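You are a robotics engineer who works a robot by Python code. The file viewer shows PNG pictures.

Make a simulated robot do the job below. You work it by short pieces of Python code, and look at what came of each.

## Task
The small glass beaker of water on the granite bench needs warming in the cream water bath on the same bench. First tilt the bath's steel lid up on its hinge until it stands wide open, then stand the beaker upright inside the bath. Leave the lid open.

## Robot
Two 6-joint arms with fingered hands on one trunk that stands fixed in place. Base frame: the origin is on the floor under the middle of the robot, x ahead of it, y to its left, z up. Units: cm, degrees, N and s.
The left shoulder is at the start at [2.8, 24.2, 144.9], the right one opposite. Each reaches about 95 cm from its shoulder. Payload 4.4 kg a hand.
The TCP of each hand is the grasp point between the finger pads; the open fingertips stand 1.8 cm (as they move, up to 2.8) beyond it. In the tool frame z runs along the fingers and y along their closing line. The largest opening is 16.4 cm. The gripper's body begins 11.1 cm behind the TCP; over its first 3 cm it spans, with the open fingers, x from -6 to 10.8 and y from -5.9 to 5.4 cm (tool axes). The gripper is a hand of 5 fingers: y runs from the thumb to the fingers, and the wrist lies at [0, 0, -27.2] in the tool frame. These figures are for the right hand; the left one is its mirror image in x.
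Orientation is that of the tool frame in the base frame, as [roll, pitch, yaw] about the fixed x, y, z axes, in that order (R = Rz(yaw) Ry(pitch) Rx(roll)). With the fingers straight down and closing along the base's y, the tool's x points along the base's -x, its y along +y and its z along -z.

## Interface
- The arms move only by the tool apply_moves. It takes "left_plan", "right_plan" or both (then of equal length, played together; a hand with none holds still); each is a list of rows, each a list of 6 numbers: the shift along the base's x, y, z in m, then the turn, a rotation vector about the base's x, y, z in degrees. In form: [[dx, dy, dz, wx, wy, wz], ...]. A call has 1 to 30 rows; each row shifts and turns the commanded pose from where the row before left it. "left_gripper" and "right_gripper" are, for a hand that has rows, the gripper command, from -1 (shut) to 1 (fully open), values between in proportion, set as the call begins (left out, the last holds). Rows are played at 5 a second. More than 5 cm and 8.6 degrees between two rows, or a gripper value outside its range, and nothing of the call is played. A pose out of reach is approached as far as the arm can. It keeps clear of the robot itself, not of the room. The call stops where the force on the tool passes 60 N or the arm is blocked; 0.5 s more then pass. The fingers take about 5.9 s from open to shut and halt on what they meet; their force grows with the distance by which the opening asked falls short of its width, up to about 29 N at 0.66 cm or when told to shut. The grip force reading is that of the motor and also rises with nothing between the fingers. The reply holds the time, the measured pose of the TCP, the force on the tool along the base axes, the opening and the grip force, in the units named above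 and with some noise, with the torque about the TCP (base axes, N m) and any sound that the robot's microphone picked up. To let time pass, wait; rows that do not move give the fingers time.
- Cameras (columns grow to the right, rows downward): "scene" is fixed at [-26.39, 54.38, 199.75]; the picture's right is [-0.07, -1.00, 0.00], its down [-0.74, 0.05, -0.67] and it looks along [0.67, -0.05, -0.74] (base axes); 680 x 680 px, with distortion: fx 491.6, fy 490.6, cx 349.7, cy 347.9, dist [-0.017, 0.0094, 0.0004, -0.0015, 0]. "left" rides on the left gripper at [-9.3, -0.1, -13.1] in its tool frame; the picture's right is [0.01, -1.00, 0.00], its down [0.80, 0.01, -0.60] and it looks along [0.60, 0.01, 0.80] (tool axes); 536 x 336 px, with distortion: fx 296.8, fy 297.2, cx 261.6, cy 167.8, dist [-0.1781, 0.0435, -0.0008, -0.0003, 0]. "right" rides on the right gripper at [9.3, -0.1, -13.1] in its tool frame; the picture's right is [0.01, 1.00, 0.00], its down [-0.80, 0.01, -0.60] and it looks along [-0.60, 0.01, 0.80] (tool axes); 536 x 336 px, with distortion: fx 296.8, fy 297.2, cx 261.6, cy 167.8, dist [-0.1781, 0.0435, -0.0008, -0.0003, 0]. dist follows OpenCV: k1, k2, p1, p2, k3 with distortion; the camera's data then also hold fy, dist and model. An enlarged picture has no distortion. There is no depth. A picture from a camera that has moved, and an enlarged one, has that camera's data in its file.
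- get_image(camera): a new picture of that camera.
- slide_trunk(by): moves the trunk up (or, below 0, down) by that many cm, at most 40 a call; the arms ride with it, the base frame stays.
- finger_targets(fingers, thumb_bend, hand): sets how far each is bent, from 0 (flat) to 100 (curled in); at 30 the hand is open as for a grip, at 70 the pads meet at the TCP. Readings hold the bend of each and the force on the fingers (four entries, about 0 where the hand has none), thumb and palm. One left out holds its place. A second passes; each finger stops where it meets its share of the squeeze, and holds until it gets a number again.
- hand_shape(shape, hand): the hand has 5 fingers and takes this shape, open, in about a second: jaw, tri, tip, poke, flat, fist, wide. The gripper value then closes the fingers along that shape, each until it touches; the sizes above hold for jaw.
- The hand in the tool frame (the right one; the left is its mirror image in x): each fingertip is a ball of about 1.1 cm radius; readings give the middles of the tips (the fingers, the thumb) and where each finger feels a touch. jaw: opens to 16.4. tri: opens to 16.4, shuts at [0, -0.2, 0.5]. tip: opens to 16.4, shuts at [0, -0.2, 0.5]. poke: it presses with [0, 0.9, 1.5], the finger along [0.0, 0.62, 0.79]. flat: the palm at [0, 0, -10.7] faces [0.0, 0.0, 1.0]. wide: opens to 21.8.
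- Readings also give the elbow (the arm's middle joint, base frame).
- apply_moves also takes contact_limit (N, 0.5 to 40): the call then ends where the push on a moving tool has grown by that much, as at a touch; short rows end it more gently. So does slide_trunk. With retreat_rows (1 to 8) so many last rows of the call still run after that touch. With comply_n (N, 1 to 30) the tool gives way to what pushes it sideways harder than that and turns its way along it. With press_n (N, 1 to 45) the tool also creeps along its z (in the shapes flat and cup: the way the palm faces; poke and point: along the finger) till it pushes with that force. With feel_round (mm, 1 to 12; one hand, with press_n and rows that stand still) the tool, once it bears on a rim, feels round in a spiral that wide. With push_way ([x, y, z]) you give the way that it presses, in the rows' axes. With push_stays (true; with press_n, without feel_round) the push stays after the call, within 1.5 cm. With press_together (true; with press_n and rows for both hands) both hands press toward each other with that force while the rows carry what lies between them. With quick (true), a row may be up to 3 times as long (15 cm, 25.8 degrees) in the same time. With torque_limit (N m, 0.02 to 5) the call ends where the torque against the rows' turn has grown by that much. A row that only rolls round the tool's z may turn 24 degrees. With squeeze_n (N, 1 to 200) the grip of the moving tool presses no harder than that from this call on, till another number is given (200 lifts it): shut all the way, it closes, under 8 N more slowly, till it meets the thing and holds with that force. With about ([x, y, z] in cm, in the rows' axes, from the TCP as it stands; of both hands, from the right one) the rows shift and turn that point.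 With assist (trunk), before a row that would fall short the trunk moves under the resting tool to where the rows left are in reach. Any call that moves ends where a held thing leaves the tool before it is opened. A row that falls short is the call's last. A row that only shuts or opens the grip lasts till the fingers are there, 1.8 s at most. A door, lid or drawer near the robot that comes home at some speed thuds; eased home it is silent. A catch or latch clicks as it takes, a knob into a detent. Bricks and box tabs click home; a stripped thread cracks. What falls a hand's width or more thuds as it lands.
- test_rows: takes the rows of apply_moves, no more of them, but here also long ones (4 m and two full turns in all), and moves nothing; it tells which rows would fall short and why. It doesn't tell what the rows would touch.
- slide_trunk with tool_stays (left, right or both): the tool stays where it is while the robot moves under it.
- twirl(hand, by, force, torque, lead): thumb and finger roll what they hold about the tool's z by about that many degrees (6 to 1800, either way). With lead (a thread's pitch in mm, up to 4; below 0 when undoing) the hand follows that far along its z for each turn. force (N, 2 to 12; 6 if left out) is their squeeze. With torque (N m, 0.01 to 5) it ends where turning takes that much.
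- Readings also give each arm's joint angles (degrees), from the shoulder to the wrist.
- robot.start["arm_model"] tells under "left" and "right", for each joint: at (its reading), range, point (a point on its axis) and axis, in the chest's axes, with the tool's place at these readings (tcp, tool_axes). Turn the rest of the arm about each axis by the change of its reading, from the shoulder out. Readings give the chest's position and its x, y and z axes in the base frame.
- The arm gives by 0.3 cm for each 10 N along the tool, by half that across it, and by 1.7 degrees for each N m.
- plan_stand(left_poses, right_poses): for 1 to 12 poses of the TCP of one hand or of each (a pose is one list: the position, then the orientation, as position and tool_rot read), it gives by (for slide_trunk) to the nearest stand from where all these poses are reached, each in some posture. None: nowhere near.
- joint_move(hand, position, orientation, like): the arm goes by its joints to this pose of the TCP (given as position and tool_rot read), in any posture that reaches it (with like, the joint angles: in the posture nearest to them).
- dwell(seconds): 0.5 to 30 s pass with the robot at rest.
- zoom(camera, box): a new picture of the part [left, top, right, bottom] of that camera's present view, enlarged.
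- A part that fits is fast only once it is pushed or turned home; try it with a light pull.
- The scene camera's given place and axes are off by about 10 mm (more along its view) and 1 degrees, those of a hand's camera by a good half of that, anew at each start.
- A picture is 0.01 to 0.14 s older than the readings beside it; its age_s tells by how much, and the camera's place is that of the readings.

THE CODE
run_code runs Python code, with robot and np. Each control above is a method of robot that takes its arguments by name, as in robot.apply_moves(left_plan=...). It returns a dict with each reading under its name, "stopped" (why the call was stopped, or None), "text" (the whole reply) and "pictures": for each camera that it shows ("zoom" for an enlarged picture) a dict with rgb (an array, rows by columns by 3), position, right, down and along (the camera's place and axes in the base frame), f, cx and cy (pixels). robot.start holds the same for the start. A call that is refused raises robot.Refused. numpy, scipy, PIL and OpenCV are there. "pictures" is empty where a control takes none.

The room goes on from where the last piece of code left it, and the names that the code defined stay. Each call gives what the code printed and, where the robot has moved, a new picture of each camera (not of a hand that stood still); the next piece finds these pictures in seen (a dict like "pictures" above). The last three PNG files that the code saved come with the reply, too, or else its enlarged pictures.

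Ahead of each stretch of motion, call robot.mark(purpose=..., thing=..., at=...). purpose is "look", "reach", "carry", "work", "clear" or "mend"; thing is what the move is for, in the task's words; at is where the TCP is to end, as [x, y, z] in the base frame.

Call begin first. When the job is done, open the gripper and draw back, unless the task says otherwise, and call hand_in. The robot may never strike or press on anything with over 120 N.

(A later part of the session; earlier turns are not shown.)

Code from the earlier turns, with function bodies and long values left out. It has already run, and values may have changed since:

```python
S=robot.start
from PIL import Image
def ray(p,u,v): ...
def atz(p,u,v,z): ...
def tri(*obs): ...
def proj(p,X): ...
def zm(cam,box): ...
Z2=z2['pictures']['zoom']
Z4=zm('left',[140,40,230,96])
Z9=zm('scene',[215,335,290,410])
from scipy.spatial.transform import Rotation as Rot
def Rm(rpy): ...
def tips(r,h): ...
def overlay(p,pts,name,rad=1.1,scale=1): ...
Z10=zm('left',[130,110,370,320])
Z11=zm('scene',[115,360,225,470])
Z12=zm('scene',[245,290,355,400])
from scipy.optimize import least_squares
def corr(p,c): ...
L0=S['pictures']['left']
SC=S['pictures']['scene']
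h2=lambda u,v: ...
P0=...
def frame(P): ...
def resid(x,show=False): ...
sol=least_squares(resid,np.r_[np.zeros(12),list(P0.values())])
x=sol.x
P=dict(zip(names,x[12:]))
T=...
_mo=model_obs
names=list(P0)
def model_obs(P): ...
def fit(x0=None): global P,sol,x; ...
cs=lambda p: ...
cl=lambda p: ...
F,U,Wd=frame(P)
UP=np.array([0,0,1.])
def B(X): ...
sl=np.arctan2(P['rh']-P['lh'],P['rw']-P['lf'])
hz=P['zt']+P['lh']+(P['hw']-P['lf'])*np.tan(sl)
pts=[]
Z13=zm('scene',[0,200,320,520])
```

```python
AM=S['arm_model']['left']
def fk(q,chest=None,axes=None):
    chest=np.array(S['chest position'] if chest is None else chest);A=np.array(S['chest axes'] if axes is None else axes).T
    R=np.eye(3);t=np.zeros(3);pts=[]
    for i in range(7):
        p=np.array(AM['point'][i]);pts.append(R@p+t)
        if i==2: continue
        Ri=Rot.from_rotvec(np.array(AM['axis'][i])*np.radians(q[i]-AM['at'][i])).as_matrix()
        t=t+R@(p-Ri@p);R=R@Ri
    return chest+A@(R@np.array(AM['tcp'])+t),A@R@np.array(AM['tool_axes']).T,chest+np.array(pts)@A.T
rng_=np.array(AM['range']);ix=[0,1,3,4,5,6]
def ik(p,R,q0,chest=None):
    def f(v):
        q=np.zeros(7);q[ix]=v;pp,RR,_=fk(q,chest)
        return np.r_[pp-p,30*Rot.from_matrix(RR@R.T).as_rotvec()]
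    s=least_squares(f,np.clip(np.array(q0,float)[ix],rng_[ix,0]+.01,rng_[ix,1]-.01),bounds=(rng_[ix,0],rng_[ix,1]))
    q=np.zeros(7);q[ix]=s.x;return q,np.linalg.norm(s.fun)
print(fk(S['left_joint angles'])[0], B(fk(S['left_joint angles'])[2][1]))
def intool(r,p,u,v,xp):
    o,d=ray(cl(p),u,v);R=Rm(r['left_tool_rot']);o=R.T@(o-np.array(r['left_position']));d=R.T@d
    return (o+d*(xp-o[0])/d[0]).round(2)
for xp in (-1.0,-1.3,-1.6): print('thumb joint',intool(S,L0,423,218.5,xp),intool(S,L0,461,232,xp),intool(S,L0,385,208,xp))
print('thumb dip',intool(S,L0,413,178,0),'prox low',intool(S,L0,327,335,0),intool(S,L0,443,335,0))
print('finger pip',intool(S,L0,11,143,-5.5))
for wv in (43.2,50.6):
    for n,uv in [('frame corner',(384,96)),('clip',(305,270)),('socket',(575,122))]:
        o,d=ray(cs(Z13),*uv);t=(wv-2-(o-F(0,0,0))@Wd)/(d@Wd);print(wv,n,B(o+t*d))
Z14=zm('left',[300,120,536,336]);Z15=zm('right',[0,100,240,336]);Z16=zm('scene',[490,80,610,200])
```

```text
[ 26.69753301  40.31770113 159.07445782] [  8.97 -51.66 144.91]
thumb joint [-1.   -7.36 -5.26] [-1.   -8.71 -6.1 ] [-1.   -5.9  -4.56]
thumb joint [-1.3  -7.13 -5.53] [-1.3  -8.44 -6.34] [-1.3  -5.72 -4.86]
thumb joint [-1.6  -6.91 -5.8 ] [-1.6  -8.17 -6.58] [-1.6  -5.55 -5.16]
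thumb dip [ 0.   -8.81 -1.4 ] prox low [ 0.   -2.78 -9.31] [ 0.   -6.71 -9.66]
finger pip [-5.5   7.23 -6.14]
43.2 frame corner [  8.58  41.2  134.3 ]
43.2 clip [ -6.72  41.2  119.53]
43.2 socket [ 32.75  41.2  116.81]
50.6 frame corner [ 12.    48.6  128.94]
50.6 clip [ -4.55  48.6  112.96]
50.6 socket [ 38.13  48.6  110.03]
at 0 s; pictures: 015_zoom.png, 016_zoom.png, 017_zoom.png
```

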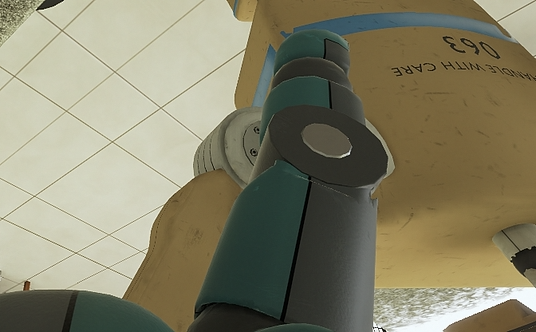

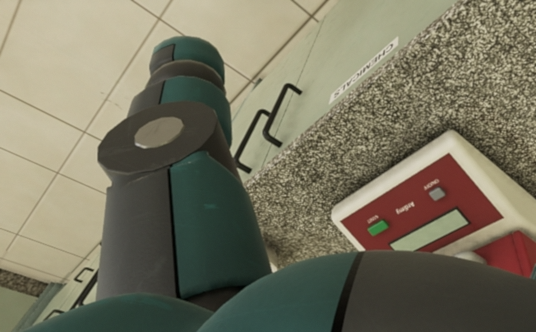

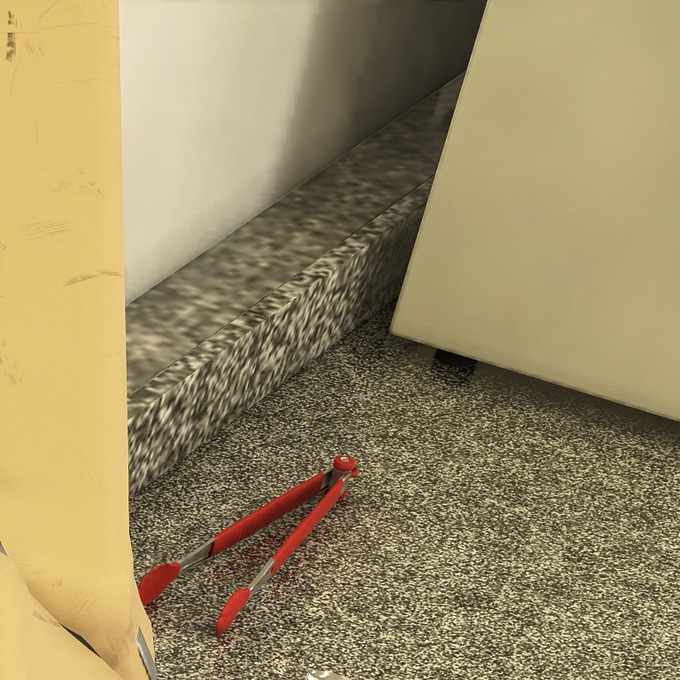

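```python
from scipy.spatial.transform import Slerp
def Rel(e,yaw=0):
    e=np.radians(e);z=np.cos(e)*Wd-np.sin(e)*UP;y=np.sin(e)*Wd+np.cos(e)*UP
    return Rot.from_euler('z',yaw,degrees=True).as_matrix()@np.stack([np.cross(y,z),y,z],1)
TH=np.array([0,-9.65,.3])
def pose_thumb(u,w,z,e,yaw=0,th=None):
    R=Rel(e,yaw);return F(u,w,z)-R@(TH if th is None else th),R
HG=np.array([29.8,115.8])
def lidpt(w,z,th):
    a=np.radians(th);d=np.array([w,z])-HG
    return HG+np.array([d[0]*np.cos(a)+d[1]*np.sin(a),-d[0]*np.sin(a)+d[1]*np.cos(a)])
def cur(r): return np.array(r['left_position']),Rm(r['left_tool_rot'])
def interp(a,b,n):
    s=Slerp([0,1],Rot.from_matrix([a[1],b[1]]))
    return [(a[0]+(b[0]-a[0])*t,s(t).as_matrix()) for t in np.arange(1,n+1)/n]
def rows(a,ps):
    out=[]
    for p,R in ps:
        out.append([float(v) for v in np.r_[(p-a[0])/100,np.degrees(Rot.from_matrix(R@a[1].T).as_rotvec())]]);a=(p,R)
    return out
def track(ps,q,chest=None,step=1):
    for i,(p,R) in enumerate(ps):
        q,e=ik(p,R,q,chest);pts=fk(q,chest)[2]
        if i%step==0 or i==len(ps)-1: print(i,'tcp',B(p).round(0),'q',q.round(0),round(e,2),'elbow',pts[3].round(0),'wristB',B(pts[5]).round(0))
    return q
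ball=(7.95,121.8)
ps=interp(cur(S),pose_thumb(0,0,121,-23),16)
for th in range(0,80,10): ps.append(pose_thumb(0,*lidpt(*ball,th),-23+th*.68))
track(ps,S['left_joint angles'])
print(robot.test_rows(left_plan=rows(cur(S),ps))['text'])
```

```text
0 tcp [ 14. -21. 157.] q [ 27. 144.   0. 101. -39. 104. -79.] 0.0 elbow [ -4.  45. 173.] wristB [ 15. -25. 184.]
1 tcp [ 13. -20. 155.] q [ 32. 139.   0. 109. -48. 104. -75.] 0.0 elbow [ -4.  47. 171.] wristB [ 15. -27. 182.]
2 tcp [ 12. -19. 153.] q [ 38. 132.   0. 117. -58. 106. -70.] 0.0 elbow [ -3.  51. 168.] wristB [ 15. -28. 179.]
3 tcp [ 11. -18. 152.] q [ 45. 120.   0. 124. -68. 115. -64.] 0.23 elbow [  0.  55. 163.] wristB [ 16. -30. 175.]
4 tcp [ 10. -17. 150.] q [ 44. 119.   0. 131. -75. 115. -62.] 1.48 elbow [  1.  55. 162.] wristB [ 17. -32. 172.]
5 tcp [  9. -16. 148.] q [ 42. 117.   0. 138. -82. 115. -59.] 2.62 elbow [  2.  55. 162.] wristB [ 18. -33. 168.]
6 tcp [  8. -14. 146.] q [ 37. 116.   0. 144. -91. 115. -56.] 3.61 elbow [  2.  56. 162.] wristB [ 19. -34. 164.]
7 tcp [  7. -13. 144.] q [  31.  115.    0.  144. -100.  115.  -57.] 5.35 elbow [  3.  56. 161.] wristB [ 19. -33. 161.]
8 tcp [  6. -12. 142.] q [  19.  118.    0.  144. -111.  109.  -56.] 7.39 elbow [  3.  55. 162.] wristB [ 20. -31. 158.]
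9 tcp [  6. -11. 141.] q [   2.  125.    0.  144. -124.  101.  -47.] 9.04 elbow [  5.  53. 165.] wristB [ 20. -29. 152.]
10 tcp [  5. -10. 139.] q [ -27.  139.    0.  144. -144.   98.  -21.] 9.47 elbow [ 12.  48. 168.] wristB [ 17. -28. 142.]
11 tcp [  4.  -9. 137.] q [ -56.  145.    0.  144. -164.  114.   -0.] 7.36 elbow [ 20.  48. 163.] wristB [ 12. -31. 132.]
12 tcp [  3.  -8. 135.] q [ -58.  147.    0.  144. -164.  115.    2.] 5.36 elbow [ 21.  47. 163.] wristB [ 11. -31. 132.]
13 tcp [  2.  -6. 133.] q [ -60.  147.    0.  142. -164.  115.    1.] 6.41 elbow [ 21.  47. 162.] wristB [ 11. -30. 131.]
14 tcp [  1.  -5. 132.] q [ -64.  147.    0.  136. -164.  115.    2.] 8.81 elbow [ 22.  48. 161.] wristB [ 10. -28. 129.]
15 tcp [ -0.  -4. 130.] q [ -66.  147.    0.  132. -164.  115.    2.] 11.64 elbow [ 22.  48. 160.] wristB [  9. -26. 128.]
16 tcp [ -0.   4. 131.] q [ -66.  147.    0.  125. -164.  113.    1.] 10.44 elbow [ 22.  48. 160.] wristB [  9. -22. 127.]
17 tcp [  0.   6. 135.] q [ -65.  147.    0.  121. -164.  108.   -2.] 9.09 elbow [ 22.  48. 160.] wristB [  9. -19. 128.]
18 tcp [  0.   9. 138.] q [ -59.  147.    0.  117. -164.   98.   -9.] 9.72 elbow [ 21.  47. 162.] wristB [ 12. -16. 131.]
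19 tcp [ -0.  13. 142.] q [ -37.  132.    0.  113. -164.   78.  -39.] 10.39 elbow [ 12.  52. 164.] wristB [ 13. -11. 140.]
20 tcp [ -0.  17. 144.] q [ -19.  114.    0.  102. -164.   61.  -69.] 8.32 elbow [  6.  57. 158.] wristB [  9.  -5. 147.]
21 tcp [ -0.  22. 146.] q [ -14.  111.    0.   91. -158.   46.  -82.] 5.83 elbow [  5.  58. 157.] wristB [  6.  -1. 150.]
22 tcp [  0.  27. 147.] q [  -9.  111.    0.   79. -131.   35. -110.] 1.98 elbow [  5.  57. 157.] wristB [  1.   3. 156.]
23 tcp [  0.  32. 147.] q [ -41.  133.    0.   59.  -71.   14. -139.] 0.0 elbow [ 13.  52. 164.] wristB [ -0.   7. 159.]
left hand would fall short: row 5, 6, 7, 8, 9, 10, 11, 12, 13, 14, 15, 16, 17, 18, 19, 20, 21, 22, 23, 24 (row 5: joint 5 at its end (1 is at the shoulder); short by 2.5 cm and 7.0 degrees; another posture of the arm reaches the last pose; with assist the robot looks for a place from which the rows are in reach)
left fingertips at the last pose, as now bent (base frame): [[61.8, 89.1, 155.8], [59.8, 91.1, 155.8], [57.8, 93.1, 155.7], [55.8, 95.2, 155.7], [53.0, 86.4, 138.6]]
at 0 s; pictures: scene
```

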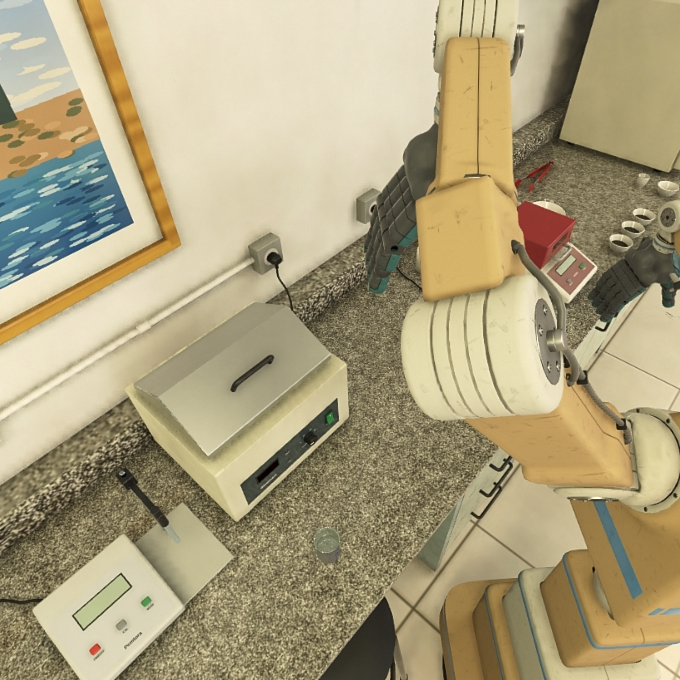

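```python
def allik(p,R,chest=None,n=40):
    rs=np.random.RandomState(0);out=[]
    for _ in range(n):
        q,e=ik(p,R,rs.uniform(rng_[:,0],rng_[:,1]),chest)
        if e<.05 and not any(np.abs(q-o).max()<2 for o in out): out.append(q)
    return sorted(out,key=lambda q:(round(q[0]),q[4]))
def show(n,p,R,chest=None):
    print(n,B(p))
    for q in allik(p,R,chest,24): print('   ',q.round(0),'elbow',fk(q,chest)[2][3].round(0))
import time;t0=time.time()
show('start',*cur(S))
show('pre',*pose_thumb(0,0,121,-23))
for th,e in [(0,-23),(25,-7),(50,9),(75,25)]: show(th,*pose_thumb(0,*lidpt(*ball,th),e))
show('end',*pose_thumb(0,37.6,140.6,12))
show('beaker',np.array([12.9,60,98]),Rel(90,0))
show('beaker90',np.array([12.9,60,98]),Rel(90,90))
show('place',F(6,12,107),Rel(90,90))
print(time.time()-t0)
```

```text
start [ 14.68 -22.56 158.78]
    [ 22. 146.   0.  95. -32. 107. -81.] elbow [ -3.  44. 174.]
    [  22.  146.    0.   95.  148. -107.   99.] elbow [ -3.  44. 174.]
pre [ -0.    -4.05 129.77]
    [-47.  64.   0. 126. -73. -79. 123.] elbow [-15.  54. 135.]
    [-47.  64.   0. 126. 107.  79. -57.] elbow [-15.  54. 135.]
0 [ -0.     3.9  130.57]
    [-38.  70.   0. 116. -65. -75. 127.] elbow [-10.  57. 136.]
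    [-38.  70.   0. 116. 115.  75. -53.] elbow [-10.  57. 136.]
25 [ -0.    11.06 140.01]
50 [ -0.    21.56 145.97]
75 [  0.    33.75 147.33]
    [ -53.  138.    0.   49.  -30.   13. -170.] elbow [ 17.  51. 163.]
    [-53. 138.   0.  49. 150. -13.  10.] elbow [ 17.  50. 163.]
    [  36.   83.    0.   57. -134.   55. -159.] elbow [ 14.  58. 145.]
    [ 36.  83.   0.  57.  46. -55.  21.] elbow [ 14.  58. 145.]
end [  0.    39.31 150.1 ]
    [  46.   76.    0.   43. -143.   37. -166.] elbow [ 19.  56. 144.]
    [ 46.  76.   0.  43.  37. -37.  14.] elbow [ 19.  56. 144.]
beaker [ -9.51 -19.35  98.  ]
beaker90 [ -9.51 -19.35  98.  ]
place [  6.  12. 107.]
    [  30.   62.    0.   49. -127.   96.  -73.] elbow [ 18.  54. 133.]
    [ 30.  62.   0.  48.  53. -96. 107.] elbow [ 18.  54. 133.]
6.055711984634399
at 0 s; pictures: none, as the robot has not moved
```

```python
C0=np.array(S['chest position'])
for dz in (0,4):
  for yaw in (15,25):
    print('dz',dz,'yaw',yaw)
    ps=[pose_thumb(0,0,121,-23,yaw)]+[pose_thumb(0,*lidpt(*ball,th),-23+max(0,th-10)*.76,yaw*(1-max(0,th-40)/50)) for th in range(0,80,15)]
    track(ps,[-40,60,0,120,-73,-79,123],C0+[0,0,dz])
for dz in (0,4):
  for yaw in (0,45,90,135,180):
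    show(f'beaker dz{dz} yaw{yaw}',np.array([12.9,60,98]),Rel(90,yaw),C0+[0,0,dz])
```

```text
dz 0 yaw 15
0 tcp [  1.  -4. 130.] q [-32.  47.   0. 127. -73. -80. 100.] 0.0 elbow [-13.  49. 124.] wristB [  8. -28. 119.]
1 tcp [  1.   4. 131.] q [-24.  56.   0. 116. -64. -79. 103.] 0.0 elbow [ -7.  53. 126.] wristB [  8. -20. 120.]
2 tcp [  1.   7. 136.] q [-25.  76.   0. 120. -43. -88. 107.] 0.0 elbow [ -4.  58. 137.] wristB [  8. -18. 127.]
3 tcp [  0.  12. 141.] q [-31. 111.   0. 116.  -6. -89. 128.] 1.6 elbow [  5.  58. 156.] wristB [  9. -13. 136.]
4 tcp [ -0.  19. 145.] q [-17. 111.   0. 103.  12. -70. 111.] 2.91 elbow [  5.  58. 156.] wristB [  9.  -6. 146.]
5 tcp [ -0.  26. 147.] q [ -9. 111.   0.  85.  36. -47.  85.] 0.65 elbow [  5.  57. 157.] wristB [  4.   1. 154.]
6 tcp [ -0.  34. 147.] q [ 41.  80.   0.  55.  38. -59.  24.] 0.0 elbow [ 16.  57. 145.] wristB [  2.  10. 159.]
dz 0 yaw 25
0 tcp [  2.  -4. 130.] q [-23.  39.   0. 124. -76. -82.  88.] 0.0 elbow [ -9.  46. 119.] wristB [ 12. -26. 119.]
1 tcp [  2.   4. 131.] q [-15.  47.   0. 113. -67. -82.  91.] 0.0 elbow [ -3.  50. 121.] wristB [ 12. -18. 120.]
2 tcp [  1.   7. 136.] q [-13.  62.   0. 117. -49. -90.  89.] 0.0 elbow [ -1.  56. 128.] wristB [ 12. -16. 127.]
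3 tcp [  1.  12. 141.] q [-11.  87.   0. 116. -14. -94.  98.] 0.0 elbow [  2.  60. 143.] wristB [ 12. -12. 138.]
4 tcp [ -0.  19. 145.] q [-15. 111.   0. 104.  16. -77. 108.] 0.07 elbow [  5.  58. 156.] wristB [ 10.  -6. 147.]
5 tcp [ -1.  26. 147.] q [  7.  97.   0.  87.  28. -62.  73.] 0.0 elbow [  6.  59. 150.] wristB [  6.   1. 154.]
6 tcp [ -1.  34. 147.] q [ 42.  79.   0.  55.  33. -61.  27.] 0.0 elbow [ 17.  57. 145.] wristB [  3.  10. 159.]
dz 4 yaw 15
0 tcp [  1.  -4. 130.] q [-31.  39.   0. 121. -80. -74. 103.] 0.0 elbow [-13.  46. 125.] wristB [  8. -28. 119.]
1 tcp [  1.   4. 131.] q [-23.  48.   0. 111. -72. -73. 106.] 0.0 elbow [ -8.  50. 126.] wristB [  8. -20. 120.]
2 tcp [  1.   7. 136.] q [-23.  64.   0. 116. -52. -81. 103.] 0.0 elbow [ -5.  56. 134.] wristB [  8. -18. 127.]
3 tcp [  0.  12. 141.] q [-30. 101.   0. 117. -14. -86. 122.] 0.0 elbow [  2.  59. 155.] wristB [  7. -14. 138.]
4 tcp [ -0.  19. 145.] q [-24. 111.   0. 105.   8. -69. 118.] 1.72 elbow [  5.  58. 160.] wristB [  8.  -6. 146.]
5 tcp [ -0.  26. 147.] q [-15. 111.   0.  87.  30. -45.  94.] 0.18 elbow [  5.  58. 160.] wristB [  4.   0. 154.]
6 tcp [ -0.  34. 147.] q [ 34.  80.   0.  58.  39. -56.  28.] 0.0 elbow [ 15.  58. 147.] wristB [  2.  10. 159.]
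dz 4 yaw 25
0 tcp [  2.  -4. 130.] q [-23.  32.   0. 119. -82. -78.  93.] 0.0 elbow [ -9.  43. 121.] wristB [ 12. -26. 119.]
1 tcp [  2.   4. 131.] q [-15.  41.   0. 108. -73. -78.  95.] 0.0 elbow [ -4.  47. 122.] wristB [ 12. -18. 120.]
2 tcp [  1.   7. 136.] q [-13.  54.   0. 113. -56. -84.  90.] 0.0 elbow [ -2.  53. 128.] wristB [ 12. -16. 127.]
3 tcp [  1.  12. 141.] q [ -9.  76.   0. 114. -24. -91.  92.] 0.0 elbow [  2.  59. 140.] wristB [ 12. -12. 138.]
4 tcp [ -0.  19. 145.] q [ -6.  94.   0. 105.   4. -80.  96.] 0.0 elbow [  4.  60. 151.] wristB [ 10.  -6. 147.]
5 tcp [ -1.  26. 147.] q [  4.  94.   0.  88.  24. -61.  76.] 0.0 elbow [  6.  59. 152.] wristB [  6.   1. 154.]
6 tcp [ -1.  34. 147.] q [ 35.  79.   0.  58.  34. -58.  31.] 0.0 elbow [ 15.  57. 147.] wristB [  3.  10. 159.]
beaker dz0 yaw0 [ -9.51 -19.35  98.  ]
beaker dz0 yaw45 [ -9.51 -19.35  98.  ]
beaker dz0 yaw90 [ -9.51 -19.35  98.  ]
beaker dz0 yaw135 [ -9.51 -19.35  98.  ]
beaker dz0 yaw180 [ -9.51 -19.35  98.  ]
beaker dz4 yaw0 [ -9.51 -19.35  98.  ]
    [ -55.   89.    0.  107. -102.   38. -131.] elbow [ -7.  59. 151.]
    [-55.  89.   0. 107.  78. -38.  49.] elbow [ -7.  59. 151.]
beaker dz4 yaw45 [ -9.51 -19.35  98.  ]
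    [ -55.   89.    0.  107. -102.   38.  -86.] elbow [ -7.  59. 151.]
    [-55.  89.   0. 107.  78. -38.  94.] elbow [ -7.  59. 151.]
beaker dz4 yaw90 [ -9.51 -19.35  98.  ]
    [ -55.   89.    0.  107. -102.   38.  -41.] elbow [ -7.  59. 151.]
    [-55.  89.   0. 107.  78. -38. 139.] elbow [ -7.  59. 151.]
beaker dz4 yaw135 [ -9.51 -19.35  98.  ]
    [ -55.   89.    0.  107. -102.   38.    4.] elbow [ -7.  59. 151.]
beaker dz4 yaw180 [ -9.51 -19.35  98.  ]
    [ -55.   89.    0.  107. -102.   38.   49.] elbow [ -7.  59. 151.]
    [ -55.   89.    0.  107.   78.  -38. -131.] elbow [ -7.  59. 151.]
at 0 s; pictures: none, as the robot has not moved
```

```python
pre=pose_thumb(1.5,-3,123,-20,32)
qpre,e=ik(*pre,[-23,39,0,124,-76,-82,88]);print(qpre.round(1),e,pre[0].round(1))
q0=np.array(S['left_joint angles'])
p0=cur(S)[0]
for t in np.linspace(0,1,11):
    q=q0+(qpre-q0)*t;p,R,pts=fk(q);d=(pre[0]-p0)/np.linalg.norm(pre[0]-p0)
    print(round(t,1),p.round(0),B(p).round(0),'dev',np.linalg.norm(np.cross(p-p0,d)).round(0),'z',R[:,2].round(2),'elbow',pts[3].round(0),'wrist',pts[5].round(0))
```

```text
[-16.8  31.2   0.  129.6 -77.5 -86.   72.4] 4.649522278309531e-14 [ 31.4  60.2 132. ]
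0.0 [ 27.  40. 159.] [ 14. -23. 159.] dev 1.0 z [ 0.  0. -1.] elbow [ -3.  44. 173.] wrist [ 27.  40. 186.]
0.1 [ 37.  40. 153.] [ 21. -16. 153.] dev 9.0 z [ 0.21 -0.16 -0.96] elbow [  0.  49. 170.] wrist [ 31.  45. 179.]
0.2 [ 46.  39. 148.] [ 29. -11. 148.] dev 19.0 z [ 0.41 -0.34 -0.85] elbow [  3.  54. 164.] wrist [ 35.  48. 171.]
0.3 [ 53.  37. 145.] [ 35.  -8. 145.] dev 26.0 z [ 0.59 -0.48 -0.65] elbow [  5.  57. 158.] wrist [ 37.  50. 162.]
0.4 [ 58.  35. 143.] [ 40.  -5. 143.] dev 32.0 z [ 0.74 -0.54 -0.39] elbow [  6.  59. 151.] wrist [ 37.  50. 154.]
0.5 [ 60.  36. 144.] [ 41.  -3. 144.] dev 34.0 z [ 0.86 -0.5  -0.09] elbow [  6.  59. 144.] wrist [ 37.  49. 146.]
0.6 [ 61.  39. 144.] [ 39.  -0. 144.] dev 33.0 z [ 0.92 -0.33  0.2 ] elbow [  5.  59. 137.] wrist [ 36.  48. 139.]
0.7 [ 58.  44. 145.] [ 34.   2. 145.] dev 29.0 z [ 0.91 -0.04  0.42] elbow [  3.  56. 130.] wrist [ 34.  45. 133.]
0.8 [ 53.  51. 143.] [ 25.   2. 143.] dev 23.0 z [0.79 0.32 0.53] elbow [  1.  53. 124.] wrist [ 31.  42. 128.]
0.9 [ 43.  57. 138.] [ 14.   0. 138.] dev 13.0 z [0.55 0.67 0.5 ] elbow [ -2.  48. 119.] wrist [ 28.  39. 125.]
1.0 [ 31.  60. 132.] [  3.  -6. 132.] dev 0.0 z [0.22 0.91 0.34] elbow [ -6.  42. 115.] wrist [ 26.  35. 123.]
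at 0 s; pictures: none, as the robot has not moved
```

```python
def thumb_d(R):
    t=R@np.array([0,-np.sin(np.radians(23)),np.cos(np.radians(23))]);return np.degrees(np.arctan2(-t[2],t@Wd))
ball=(7.8,121.65)
for e0,yaw in [(10,30),(15,30),(15,40),(20,25)]:
    print('e0',e0,'yaw',yaw,'d',thumb_d(Rel(e0,yaw)).round())
    pre=pose_thumb(2,2,125,e0,yaw)
    ps=interp(cur(S),pre,12)+[pose_thumb(0,*lidpt(*ball,th),e0+(25-e0)*th/75,yaw*(1-max(0,th-30)/55)) for th in np.arange(0,76,7.5)]
    track(ps,S['left_joint angles'],step=2)
```

```text
e0 10 yaw 30 d 37.0
0 tcp [ 14. -20. 157.] q [ 23. 144.   0.  99. -39. 105. -80.] 0.0 elbow [ -3.  45. 173.] wristB [ 15. -23. 184.]
2 tcp [ 11. -16. 153.] q [ 26. 138.   0. 110. -56. 102. -76.] 0.0 elbow [ -2.  48. 171.] wristB [ 17. -24. 178.]
4 tcp [  9. -12. 149.] q [ 29. 124.   0. 121. -78. 109. -69.] 0.0 elbow [  1.  53. 165.] wristB [ 18. -24. 171.]
6 tcp [  7.  -8. 145.] q [  24.  114.    0.  129. -100.  115.  -67.] 1.09 elbow [  4.  56. 160.] wristB [ 19. -24. 163.]
8 tcp [  5.  -3. 141.] q [   8.  110.    0.  134. -123.  113.  -64.] 1.59 elbow [  5.  57. 157.] wristB [ 19. -23. 154.]
10 tcp [  2.   1. 137.] q [ -13.  110.    0.  133. -147.  107.  -58.] 0.61 elbow [  5.  58. 156.] wristB [ 17. -21. 144.]
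12 tcp [ -1.   9. 131.] q [ -46.  138.    0.  117. -147.   82.  -28.] 0.0 elbow [ 16.  50. 164.] wristB [ 13. -14. 136.]
14 tcp [ -1.  12. 137.] q [ -23.  116.    0.  115. -151.   86.  -59.] 0.0 elbow [  6.  56. 159.] wristB [ 12. -11. 143.]
16 tcp [ -1.  16. 141.] q [  -6.  104.    0.  106. -152.   86.  -81.] 0.0 elbow [  5.  59. 153.] wristB [ 12.  -7. 149.]
18 tcp [ -1.  21. 145.] q [  -6.  111.    0.   95. -142.   68.  -89.] 0.28 elbow [  5.  57. 157.] wristB [  9.  -3. 154.]
20 tcp [ -1.  27. 147.] q [  16.   94.    0.   80. -144.   64. -121.] 0.0 elbow [  8.  59. 148.] wristB [  5.   3. 157.]
22 tcp [ -0.  34. 147.] q [  38.   81.    0.   58. -143.   59. -152.] 0.0 elbow [ 15.  58. 145.] wristB [  2.   9. 159.]
e0 15 yaw 30 d 42.0
0 tcp [ 14. -20. 157.] q [ 23. 144.   0.  99. -39. 105. -80.] 0.0 elbow [ -3.  45. 173.] wristB [ 15. -23. 184.]
2 tcp [ 11. -16. 153.] q [ 26. 137.   0. 109. -56. 103. -77.] 0.0 elbow [ -2.  48. 170.] wristB [ 16. -23. 178.]
4 tcp [  9. -12. 149.] q [ 32. 120.   0. 119. -79. 113. -70.] 0.0 elbow [  2.  55. 163.] wristB [ 17. -23. 172.]
6 tcp [  7.  -7. 145.] q [ 24. 113.   0. 126. -99. 115. -69.] 1.44 elbow [  4.  57. 159.] wristB [ 19. -22. 164.]
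8 tcp [  4.  -3. 140.] q [   9.  110.    0.  130. -120.  111.  -67.] 2.15 elbow [  5.  57. 158.] wristB [ 19. -21. 155.]
10 tcp [  2.   2. 136.] q [ -10.  110.    0.  131. -142.  104.  -61.] 1.45 elbow [  5.  57. 157.] wristB [ 17. -20. 146.]
12 tcp [ -1.  10. 131.] q [ -16.   96.    0.  118. -164.   94.  -71.] 0.46 elbow [  3.  60. 148.] wristB [ 12. -13. 139.]
14 tcp [ -1.  12. 136.] q [ -17.  111.    0.  113. -150.   86.  -67.] 0.38 elbow [  5.  58. 156.] wristB [ 12. -10. 144.]
16 tcp [ -1.  16. 141.] q [  -7.  108.    0.  104. -146.   83.  -81.] 0.0 elbow [  5.  58. 155.] wristB [ 11.  -6. 150.]
18 tcp [ -1.  21. 145.] q [  -5.  111.    0.   93. -139.   67.  -92.] 0.12 elbow [  5.  57. 157.] wristB [  8.  -2. 154.]
20 tcp [ -1.  27. 147.] q [  18.   93.    0.   79. -143.   65. -123.] 0.0 elbow [  8.  59. 148.] wristB [  5.   3. 157.]
22 tcp [ -0.  34. 147.] q [  38.   81.    0.   58. -143.   59. -152.] 0.0 elbow [ 15.  58. 145.] wristB [  2.   9. 159.]
e0 15 yaw 40 d 46.0
0 tcp [ 14. -20. 157.] q [ 22. 145.   0.  99. -39. 105. -80.] 0.0 elbow [ -3.  45. 173.] wristB [ 15. -23. 184.]
2 tcp [ 11. -16. 153.] q [ 23. 140.   0. 108. -55. 102. -76.] 0.0 elbow [ -2.  47. 172.] wristB [ 17. -22. 178.]
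4 tcp [  9. -12. 149.] q [ 22. 131.   0. 117. -73. 104. -70.] 0.0 elbow [  0.  51. 168.] wristB [ 18. -22. 172.]
6 tcp [  6.  -7. 145.] q [ 21. 117.   0. 124. -96. 113. -66.] 0.0 elbow [  4.  56. 161.] wristB [ 19. -21. 164.]
8 tcp [  4.  -3. 140.] q [   9.  110.    0.  128. -117.  114.  -64.] 0.08 elbow [  5.  57. 158.] wristB [ 19. -20. 156.]
10 tcp [  2.   2. 136.] q [  -2.  100.    0.  128. -145.  115.  -69.] 0.86 elbow [  5.  59. 151.] wristB [ 17. -18. 147.]
12 tcp [ -1.   9. 131.] q [  -7.   89.    0.  116. -164.  103.  -78.] 2.51 elbow [  3.  60. 144.] wristB [ 13. -12. 140.]
14 tcp [ -2.  12. 136.] q [   3.   87.    0.  110. -164.  105.  -88.] 0.91 elbow [  6.  59. 143.] wristB [ 14.  -8. 145.]
16 tcp [ -2.  16. 141.] q [  13.   86.    0.  101. -164.  102.  -99.] 0.79 elbow [  8.  59. 143.] wristB [ 14.  -4. 150.]
18 tcp [ -2.  21. 145.] q [  16.   89.    0.   92. -157.   87. -108.] 0.0 elbow [  9.  59. 146.] wristB [ 11.  -1. 154.]
20 tcp [ -1.  27. 147.] q [  24.   88.    0.   79. -151.   72. -124.] 0.0 elbow [ 10.  59. 146.] wristB [  7.   3. 157.]
22 tcp [ -0.  34. 147.] q [  39.   80.    0.   58. -146.   60. -151.] 0.0 elbow [ 16.  57. 145.] wristB [  3.   9. 159.]
e0 20 yaw 25 d 46.0
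0 tcp [ 14. -20. 157.] q [ 23. 144.   0.  99. -39. 105. -81.] 0.0 elbow [ -3.  45. 173.] wristB [ 15. -23. 184.]
2 tcp [ 11. -16. 153.] q [ 27. 134.   0. 108. -57. 104. -77.] 0.0 elbow [ -2.  50. 169.] wristB [ 16. -23. 179.]
4 tcp [  9. -11. 149.] q [ 34. 116.   0. 117. -80. 115. -72.] 0.56 elbow [  3.  56. 162.] wristB [ 16. -22. 172.]
6 tcp [  7.  -7. 144.] q [ 26. 111.   0. 123. -98. 115. -73.] 2.47 elbow [  5.  57. 159.] wristB [ 18. -21. 165.]
8 tcp [  4.  -2. 140.] q [  10.  110.    0.  127. -117.  108.  -71.] 3.62 elbow [  5.  57. 158.] wristB [ 19. -20. 156.]
10 tcp [  2.   2. 136.] q [  -8.  110.    0.  128. -139.  100.  -65.] 3.4 elbow [  5.  57. 157.] wristB [ 17. -18. 147.]
12 tcp [ -1.  11. 131.] q [ -25.  111.    0.  116. -154.   81.  -60.] 1.09 elbow [  5.  58. 156.] wristB [ 11. -12. 139.]
14 tcp [ -1.  13. 136.] q [ -16.  111.    0.  110. -147.   81.  -71.] 2.09 elbow [  5.  58. 156.] wristB [ 12.  -9. 145.]
16 tcp [ -1.  17. 141.] q [  -9.  111.    0.  102. -141.   76.  -83.] 1.39 elbow [  5.  57. 157.] wristB [ 11.  -5. 151.]
18 tcp [ -1.  22. 144.] q [  -5.  111.    0.   91. -136.   64.  -96.] 0.84 elbow [  5.  57. 157.] wristB [  8.  -1. 155.]
20 tcp [ -1.  27. 147.] q [  16.   94.    0.   78. -139.   62. -125.] 0.0 elbow [  8.  59. 149.] wristB [  4.   3. 158.]
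22 tcp [ -0.  34. 147.] q [  38.   82.    0.   58. -141.   58. -153.] 0.0 elbow [ 15.  58. 145.] wristB [  2.   9. 159.]
at 0 s; pictures: none, as the robot has not moved
```

```python
def Rdy(d,yaw):
    # thumb's direction: turned sideways by yaw, then pitched down by d about the hinge's direction
    R=Rel(-23,yaw);return Rot.from_rotvec(-U*np.radians(d)).as_matrix()@R
def pt(u,w,z,d,yaw,roll=0,th=None):
    R=Rdy(d,yaw);t=R@np.array([0,-np.sin(np.radians(23)),np.cos(np.radians(23))])
    R=Rot.from_rotvec(t*np.radians(roll)).as_matrix()@R
    return F(u,w,z)-R@(TH if th is None else th),R
for th,ds in [(0,(25,35,42)),(15,(35,45,55)),(30,(40,50,60)),(45,(45,55,65)),(60,(45,55,60))]:
    for d in ds:
        s=''
        for yaw in (10,15,20,25,30,35):
            q,e=ik(*pt(1,*lidpt(*ball,th),d,yaw),[0,80,0,105,-150,90,-90])
            s+=f' | y{yaw}: q2 {q[1]:.0f} q5 {q[4]:.0f} q6 {q[5]:.0f}'+(f' E{e:.1f}' if e>.05 else '')
        print(th,d,s)
```

```text
0 25  | y10: q2 145 q5 -164 q6 91 E4.1 | y15: q2 143 q5 -164 q6 91 E2.0 | y20: q2 141 q5 -163 q6 91 | y25: q2 147 q5 -155 q6 90 E0.7 | y30: q2 147 q5 -151 q6 89 E2.3 | y35: q2 147 q5 -148 q6 89 E4.0
0 35  | y10: q2 125 q5 -164 q6 77 E4.0 | y15: q2 125 q5 -164 q6 79 E1.9 | y20: q2 126 q5 -163 q6 81 | y25: q2 141 q5 -152 q6 80 | y30: q2 147 q5 -145 q6 79 E0.8 | y35: q2 104 q5 -164 q6 93 E5.9
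0 42  | y10: q2 112 q5 -164 q6 73 E3.5 | y15: q2 111 q5 -163 q6 76 E1.8 | y20: q2 111 q5 -160 q6 79 | y25: q2 96 q5 -164 q6 88 E1.3 | y30: q2 93 q5 -164 q6 92 E3.0 | y35: q2 91 q5 -164 q6 96 E4.7
15 35  | y10: q2 115 q5 -164 q6 77 E4.6 | y15: q2 113 q5 -164 q6 80 E2.8 | y20: q2 111 q5 -164 q6 83 E1.0 | y25: q2 128 q5 -154 q6 80 | y30: q2 103 q5 -164 q6 91 E2.6 | y35: q2 100 q5 -164 q6 94 E4.4
15 45  | y10: q2 111 q5 -152 q6 70 E4.8 | y15: q2 111 q5 -151 q6 74 E3.0 | y20: q2 111 q5 -151 q6 77 E1.2 | y25: q2 95 q5 -159 q6 88 | y30: q2 88 q5 -164 q6 95 E1.1 | y35: q2 87 q5 -164 q6 98 E3.0
15 55  | y10: q2 111 q5 -134 q6 65 E3.9 | y15: q2 111 q5 -135 q6 69 E2.2 | y20: q2 111 q5 -137 q6 72 E0.5 | y25: q2 91 q5 -151 q6 90 | y30: q2 80 q5 -163 q6 99 | y35: q2 79 q5 -164 q6 101 E1.8
30 40  | y10: q2 111 q5 -153 q6 68 E4.5 | y15: q2 111 q5 -153 q6 72 E2.8 | y20: q2 111 q5 -152 q6 75 E1.0 | y25: q2 94 q5 -162 q6 87 | y30: q2 91 q5 -164 q6 91 E1.6 | y35: q2 91 q5 -164 q6 94 E3.5
30 50  | y10: q2 111 q5 -135 q6 63 E3.4 | y15: q2 111 q5 -137 q6 67 E1.8 | y20: q2 111 q5 -139 q6 71 E0.1 | y25: q2 89 q5 -155 q6 89 | y30: q2 81 q5 -164 q6 95 E0.5 | y35: q2 82 q5 -164 q6 97 E2.6
30 60  | y10: q2 111 q5 -119 q6 61 E1.3 | y15: q2 105 q5 -127 q6 70 | y20: q2 91 q5 -142 q6 86 | y25: q2 82 q5 -153 q6 94 | y30: q2 75 q5 -164 q6 99 | y35: q2 76 q5 -164 q6 100 E2.0
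45 45  | y10: q2 111 q5 -137 q6 57 E1.9 | y15: q2 111 q5 -140 q6 62 E0.3 | y20: q2 92 q5 -153 q6 78 | y25: q2 83 q5 -164 q6 86 | y30: q2 83 q5 -164 q6 88 E2.1 | y35: q2 84 q5 -164 q6 90 E4.1
45 55  | y10: q2 102 q5 -128 q6 65 | y15: q2 91 q5 -141 q6 77 | y20: q2 84 q5 -152 q6 85 | y25: q2 78 q5 -162 q6 90 | y30: q2 77 q5 -164 q6 92 E1.6 | y35: q2 78 q5 -164 q6 93 E3.7
45 65  | y10: q2 85 q5 -136 q6 82 | y15: q2 81 q5 -145 q6 87 | y20: q2 76 q5 -154 q6 91 | y25: q2 72 q5 -163 q6 94 | y30: q2 73 q5 -164 q6 95 E1.9 | y35: q2 74 q5 -164 q6 96 E3.9
60 45  | y10: q2 92 q5 -144 q6 63 | y15: q2 86 q5 -153 q6 71 | y20: q2 79 q5 -163 q6 77 | y25: q2 79 q5 -164 q6 79 E1.8 | y30: q2 80 q5 -164 q6 80 E4.0 | y35: q2 81 q5 -164 q6 82 E6.1
60 55  | y10: q2 83 q5 -144 q6 74 | y15: q2 78 q5 -153 q6 78 | y20: q2 74 q5 -162 q6 81 | y25: q2 74 q5 -164 q6 83 E1.7 | y30: q2 75 q5 -164 q6 84 E3.8 | y35: q2 76 q5 -164 q6 85 E5.9
60 60  | y10: q2 78 q5 -147 q6 78 | y15: q2 75 q5 -156 q6 81 | y20: q2 72 q5 -164 q6 83 E0.1 | y25: q2 72 q5 -164 q6 84 E2.0 | y30: q2 73 q5 -164 q6 85 E4.1 | y35: q2 75 q5 -164 q6 86 E6.1
at 0 s; pictures: none, as the robot has not moved
```

```python
ball=(7.95,121.8)
def dfun(th): return np.interp(th,[0,30,60,75,100],[8,27,45,52,52])
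def yfun(th): return np.interp(th,[0,40,75,100],[32,32,10,0])
pre=pt(4,2.2,122.6,8,32)
arc=[pt(0.5,*lidpt(*ball,th),dfun(th),yfun(th)) for th in np.arange(0,76,7.5)]
qpre,e=ik(*pre,[-23,39,0,124,-76,-82,88])
track([pre]+arc,qpre)
q0,_=ik(*cur(S),S['left_joint angles'])
N=20
def path(v):
    t=np.linspace(0,1,N+1)[:,None];Q=q0+(qpre-q0)*t
    for k in range(3): Q[:,ix]+=np.sin(np.pi*(k+1)*t)*v[6*k:6*k+6]
    return Q
def cost(v):
    Q=path(v);f=[fk(q) for q in Q];p=np.array([a[0] for a in f])
    r=[np.diff(p,axis=0).ravel(),2*np.diff(p,2,axis=0).ravel(),.45*np.degrees(Rot.from_matrix([f[i+1][1]@f[i][1].T for i in range(N)]).as_rotvec()).ravel(),.3*np.diff(Q,axis=0).ravel(),
       np.maximum(0,Q[1:,ix]-(rng_[ix,1]-2)).ravel(),np.maximum(0,rng_[ix,0]+2-Q[1:,ix]).ravel()]
    return np.concatenate(r)
s=least_squares(cost,np.zeros(18),max_nfev=30);Q=path(s.x)
ps=[fk(q)[:2] for q in Q[1:]];rw=rows(cur(S),ps)
for q,(p,R),r in zip(Q[1:],ps,rw): print(q.round(0),B(p).round(0),'thumb',B(p+R@TH).round(0),round(np.linalg.norm(r[:3])*100,1),round(np.linalg.norm(r[3:]),1))
```

```text
0 tcp [  6.   0. 132.] q [ -8.  35.   0. 123. -68. -87.  67.] 0.0 elbow [  0.  45. 116.] wristB [ 19. -22. 124.]
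1 tcp [  3.   6. 131.] q [ -8.  47.   0. 114. -59. -88.  77.] 0.0 elbow [  1.  50. 120.] wristB [ 16. -17. 123.]
2 tcp [  3.   8. 134.] q [ -6.  55.   0. 116. -46. -93.  73.] 0.0 elbow [  2.  53. 125.] wristB [ 16. -16. 128.]
3 tcp [  3.  10. 137.] q [ -3.  64.   0. 117. -34. -96.  71.] 0.0 elbow [  4.  56. 129.] wristB [ 16. -14. 133.]
4 tcp [  3.  12. 139.] q [  1.  71.   0. 115. -22. -97.  70.] 0.0 elbow [  5.  58. 133.] wristB [ 16. -12. 137.]
5 tcp [  3.  15. 141.] q [  6.  76.   0. 110. -12. -96.  66.] 0.0 elbow [  7.  58. 136.] wristB [ 16.  -9. 141.]
6 tcp [  3.  18. 143.] q [ 12.  77.   0. 104.  -6. -93.  60.] 0.0 elbow [  9.  58. 138.] wristB [ 16.  -6. 145.]
7 tcp [  2.  21. 145.] q [ 16.  80.   0.  98.   3. -88.  56.] 0.0 elbow [ 10.  59. 140.] wristB [ 15.  -3. 149.]
8 tcp [  2.  24. 146.] q [ 21.  82.   0.  90.  12. -81.  51.] 0.0 elbow [ 11.  59. 142.] wristB [ 12.  -0. 153.]
9 tcp [  2.  28. 147.] q [ 28.  81.   0.  80.  19. -75.  41.] 0.0 elbow [ 13.  58. 142.] wristB [ 10.   3. 156.]
10 tcp [  2.  31. 147.] q [ 37.  78.   0.  68.  23. -70.  30.] 0.0 elbow [ 16.  57. 143.] wristB [  8.   7. 158.]
11 tcp [  1.  34. 147.] q [ 50.  74.   0.  52.  25. -65.  18.] 0.0 elbow [ 20.  55. 145.] wristB [  6.  11. 160.]
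[ 20. 140.   0.  94. -31. 100. -72.] [ 18. -20. 156.] thumb [ 26. -25. 158.] 4.9 12.1
[ 18. 134.   0.  94. -30.  92. -63.] [ 21. -17. 154.] thumb [ 29. -21. 157.] 4.8 12.8
[ 16. 128.   0.  94. -30.  84. -55.] [ 25. -14. 152.] thumb [ 33. -17. 157.] 4.7 13.2
[ 14. 123.   0.  95. -30.  75. -46.] [ 28. -12. 151.] thumb [ 36. -13. 156.] 4.7 13.4
[ 12. 117.   0.  96. -31.  64. -39.] [ 31.  -9. 149.] thumb [ 38.  -8. 156.] 4.6 13.5
[ 10. 112.   0.  98. -32.  53. -31.] [ 34.  -6. 147.] thumb [ 40.  -4. 155.] 4.3 13.5
[  8. 106.   0. 101. -34.  41. -24.] [ 36.  -3. 146.] thumb [ 40.   0. 154.] 3.8 13.4
[  5. 100.   0. 104. -38.  28. -17.] [ 38.  -1. 144.] thumb [ 40.   4. 152.] 3.1 13.4
[  2.  94.   0. 107. -41.  16. -10.] [ 39.   1. 143.] thumb [ 39.   6. 151.] 2.3 13.5
[ -0.  87.   0. 110. -46.   4.  -3.] [ 39.   2. 142.] thumb [ 36.   8. 149.] 1.7 13.7
[ -3.  80.   0. 113. -50.  -7.   3.] [ 37.   3. 141.] thumb [ 33.  10. 147.] 1.8 14.0
[ -5.  73.   0. 115. -55. -17.  10.] [ 35.   4. 140.] thumb [ 29.  10. 145.] 2.3 14.3
[ -7.  65.   0. 117. -60. -26.  17.] [ 32.   4. 140.] thumb [ 25.  10. 142.] 3.0 14.4
[ -9.  58.   0. 119. -64. -35.  24.] [ 29.   4. 139.] thumb [ 21.  10. 139.] 3.6 14.5
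[-10.  52.   0. 120. -67. -43.  31.] [ 25.   4. 138.] thumb [ 17.   9. 136.] 4.0 14.4
[-10.  47.   0. 121. -69. -52.  38.] [ 21.   4. 137.] thumb [ 13.   8. 133.] 4.1 14.3
[-10.  43.   0. 121. -70. -60.  45.] [ 17.   3. 136.] thumb [ 10.   7. 130.] 4.2 14.1
[-10.  40.   0. 122. -70. -69.  52.] [ 13.   3. 135.] thumb [  7.   5. 128.] 4.1 14.0
[ -9.  37.   0. 122. -69. -78.  60.] [  9.   2. 134.] thumb [  5.   4. 125.] 4.0 13.9
[ -8.  35.   0. 123. -68. -87.  67.] [  6.   0. 132.] thumb [  4.   2. 123.] 4.0 13.7
at 0 s; pictures: none, as the robot has not moved
```

```python
pre=pt(5,-0.5,123,8,32)
qpre,e=ik(*pre,qpre)
s=least_squares(cost,s.x,max_nfev=20)
N=200;Qf=path(s.x);N=20
ff=[fk(q)[:2] for q in Qf]
def resample(ff,lin=4.5,ang=8.2,n=None):
    st=[max(np.linalg.norm(b[0]-a[0])/lin,np.degrees(Rot.from_matrix(b[1]@a[1].T).magnitude())/ang,1e-6) for a,b in zip(ff,ff[1:])]
    c=np.r_[0,np.cumsum(st)];n=n or int(np.ceil(c[-1]));sl_=Slerp(c,Rot.from_matrix([f[1] for f in ff]));pp=np.array([f[0] for f in ff])
    return [(np.array([np.interp(t,c,pp[:,k]) for k in range(3)]),sl_(min(t,c[-1])).as_matrix()) for t in np.linspace(0,c[-1],n+1)[1:]]
ps=resample(ff,4.5,8.5);print(len(ps))
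track(ps,q0,step=3)
tp=ps[1:12:2]+ps[12:20]+ps[21:-1:2]+[ps[-1]]+arc[::2]
print(len(tp));t=robot.test_rows(left_plan=rows(cur(S),tp));print(t['text']);print([k for k in t])
```

```text
33
0 tcp [ 17. -21. 157.] q [ 21. 142.   0.  94. -31. 102. -74.] 0.0 elbow [ -2.  46. 173.] wristB [ 14. -20. 184.]
3 tcp [ 24. -16. 153.] q [ 17. 130.   0.  94. -30.  87. -58.] 0.0 elbow [  1.  51. 168.] wristB [ 12. -13. 178.]
6 tcp [ 30. -11. 150.] q [ 14. 120.   0.  96. -30.  69. -43.] 0.0 elbow [  4.  55. 163.] wristB [ 12.  -9. 170.]
9 tcp [ 36.  -6. 147.] q [ 10. 109.   0. 101. -33.  47. -29.] 0.0 elbow [  5.  57. 157.] wristB [ 13.  -7. 161.]
12 tcp [ 39.  -2. 144.] q [  5.  98.   0. 106. -39.  25. -16.] 0.0 elbow [  6.  59. 150.] wristB [ 14.  -7. 151.]
15 tcp [ 40.   0. 142.] q [ -0.  85.   0. 112. -47.   3.  -4.] 0.0 elbow [  5.  59. 142.] wristB [ 14. -10. 142.]
18 tcp [ 37.   1. 141.] q [ -5.  71.   0. 117. -56. -15.   7.] 0.0 elbow [  3.  58. 133.] wristB [ 15. -13. 135.]
21 tcp [ 31.   2. 140.] q [ -8.  58.   0. 120. -64. -30.  19.] 0.0 elbow [  1.  54. 126.] wristB [ 15. -17. 129.]
24 tcp [ 25.   2. 138.] q [-11.  47.   0. 123. -70. -45.  30.] 0.0 elbow [ -1.  50. 121.] wristB [ 16. -21. 126.]
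27 tcp [ 18.   1. 137.] q [-11.  38.   0. 124. -73. -59.  42.] 0.0 elbow [ -2.  46. 117.] wristB [ 18. -23. 124.]
30 tcp [ 11.  -1. 134.] q [-10.  33.   0. 126. -73. -74.  54.] 0.0 elbow [ -1.  43. 115.] wristB [ 19. -25. 124.]
32 tcp [  7.  -3. 132.] q [ -9.  30.   0. 127. -73. -85.  63.] 0.0 elbow [ -0.  42. 114.] wristB [ 20. -25. 125.]
27
left hand would fall short: row 5, 6, 11, 12, 13, 14, 15, 16, 17, 18, 19, 20, 21, 22, 23, 24, 25, 26, 27 (row 5: the arm can't take that pose from this posture; short by 3.2 cm and 11.0 degrees; another posture of the arm reaches the last pose; with assist the robot looks for a place from which the rows are in reach)
left fingertips at the last pose, as now bent (base frame): [[65.7, 90.5, 154.4], [63.5, 92.3, 154.8], [61.3, 94.1, 155.2], [59.1, 95.9, 155.6], [54.8, 87.4, 138.6]]
['stopped', 'text', 'left hand would fall short', 'left fingertips at the last pose, as now bent (base frame)', 'pictures']
at 0 s; pictures: scene
```

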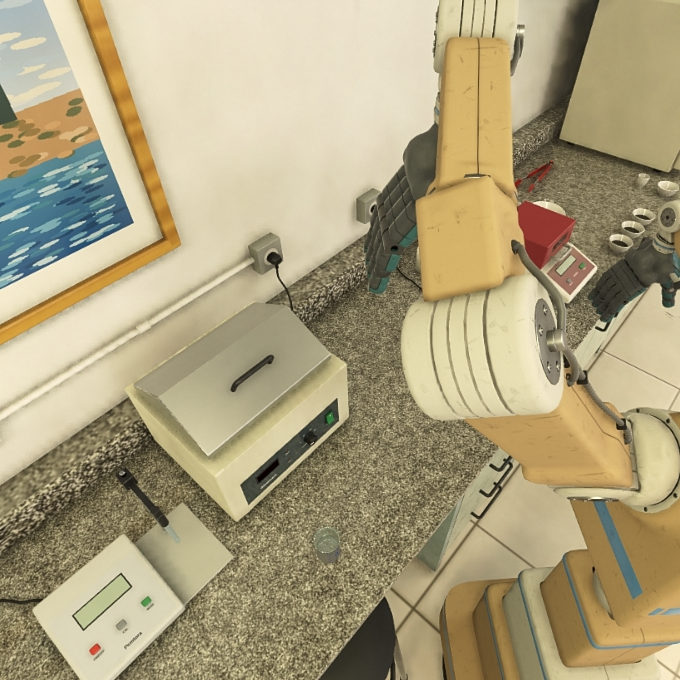

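```python
def rpy(R): return [float(v) for v in Rot.from_matrix(R).as_euler('xyz',degrees=True)]
fl=lambda a:[round(float(v),2) for v in a]
pre1=pt(8,-4,129,14,30)
q1,e=ik(*pre1,qpre);print(q1.round(),e)
for t in np.linspace(0,1,9):
    p,R,pts=fk(q0+(q1-q0)*t);print(B(p).round(),B(p+R@TH).round(),pts[3].round())
robot.mark(purpose='reach',thing="the bath's steel lid",at=fl(pre1[0]))
try:
    r=robot.joint_move(hand='left',position=fl(pre1[0]),orientation=rpy(pre1[1]),like=fl(q1));print(r['text'])
except robot.Refused as ex: print('refused',ex)
```

```text
[ -1.  29.   0. 139. -66. -91.  41.] 2.409448299352034e-13
[ 15. -23. 159.] [ 22. -29. 158.] [ -3.  44. 174.]
[ 24. -15. 152.] [ 32. -21. 154.] [  1.  51. 169.]
[ 34. -11. 148.] [ 41. -15. 154.] [  4.  56. 161.]
[ 41.  -9. 148.] [ 45. -10. 157.] [  6.  58. 153.]
[ 44.  -8. 152.] [ 43.  -5. 161.] [  8.  59. 144.]
[ 41.  -5. 155.] [ 36.   0. 161.] [  8.  58. 135.]
[ 33.  -2. 155.] [ 25.   4. 155.] [  8.  54. 127.]
[ 21.  -1. 150.] [ 15.   3. 144.] [  6.  49. 119.]
[ 10.  -5. 138.] [  8.  -4. 129.] [  5.  41. 114.]
refused it found no way there; nothing moved
at 0 s; pictures: scene
```

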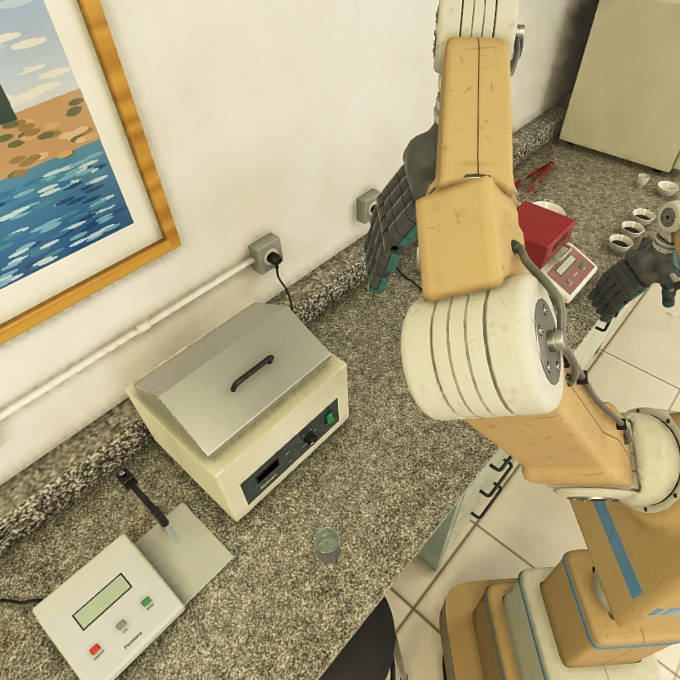

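```python
qm=np.array([-7,62,0,118,-62,-28,17.]);pm,Rm_,_=fk(qm)
d=(pm-p0)/np.linalg.norm(pm-p0)
print([round(float(np.linalg.norm(np.cross(fk(q0+(qm-q0)*t)[0]-p0,d))),1) for t in np.linspace(0,1,9)],B(pm),B(pm+Rm_@TH))
robot.mark(purpose='reach',thing="the bath's steel lid",at=fl(pm))
try:
    r=robot.joint_move(hand='left',position=fl(pm),orientation=rpy(Rm_),like=fl(qm));print(r['text'])
except robot.Refused as ex: print('refused',ex)
```

```text
[0.0, 1.5, 4.0, 6.8, 8.9, 9.8, 8.8, 5.6, 0.0] [ 32.01   3.32 140.15] [ 24.77   9.44 141.98]
refused it found no way there; nothing moved
at 0 s; pictures: scene
```

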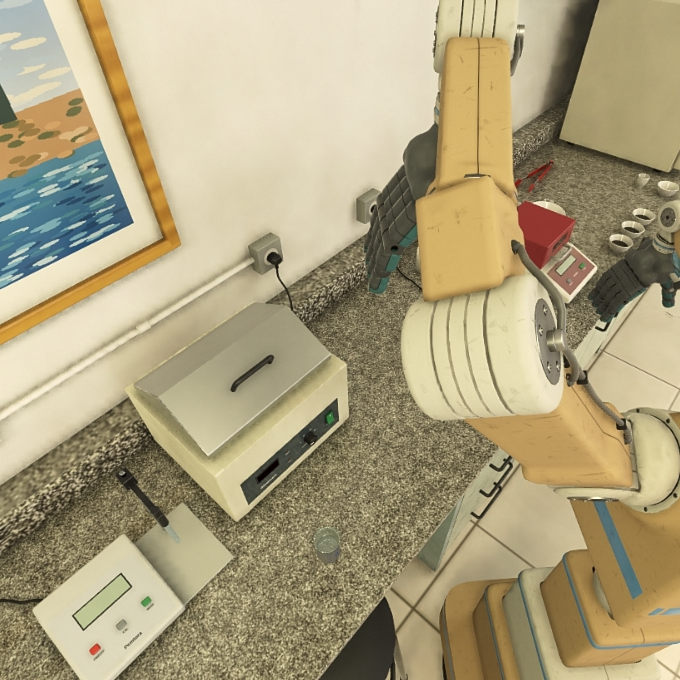

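```python
def test(ps,a=None):
    t=robot.test_rows(left_plan=rows(a or cur(S),ps));return t['text'].split('\n')[0]
print(test(ps[:30]))
for k in (9,10,12,14,16,18,20): print(k,test(ps[:k])[:230])
print(robot.plan_stand(left_poses=[fl(p)+rpy(R) for p,R in [pre]+arc[::2]])['text'])
print(robot.plan_stand(left_poses=[fl(pm)+rpy(Rm_)])['text'])
```

```text
left hand would fall short: row 17, 18, 19, 20, 21, 22, 23 (row 17: the arm can't take that pose from this posture; short by 0.9 cm and 7.0 degrees; another posture of the arm reaches the last pose; with assist the robot looks for a place from which the rows are in reach)
9 every row is in reach
10 every row is in reach
12 every row is in reach
14 every row is in reach
16 every row is in reach
18 left hand would fall short: row 17, 18 (row 17: the arm can't take that pose from this posture; short by 0.9 cm and 7.0 degrees; another posture of the arm reaches the last pose; with assist the robot looks for a place from which 
20 left hand would fall short: row 17, 18, 19, 20 (row 17: the arm can't take that pose from this posture; short by 0.9 cm and 7.0 degrees; another posture of the arm reaches the last pose; with assist the robot looks for a place fro
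by: 0.0
by: 0.0
at 0 s; pictures: scene
```

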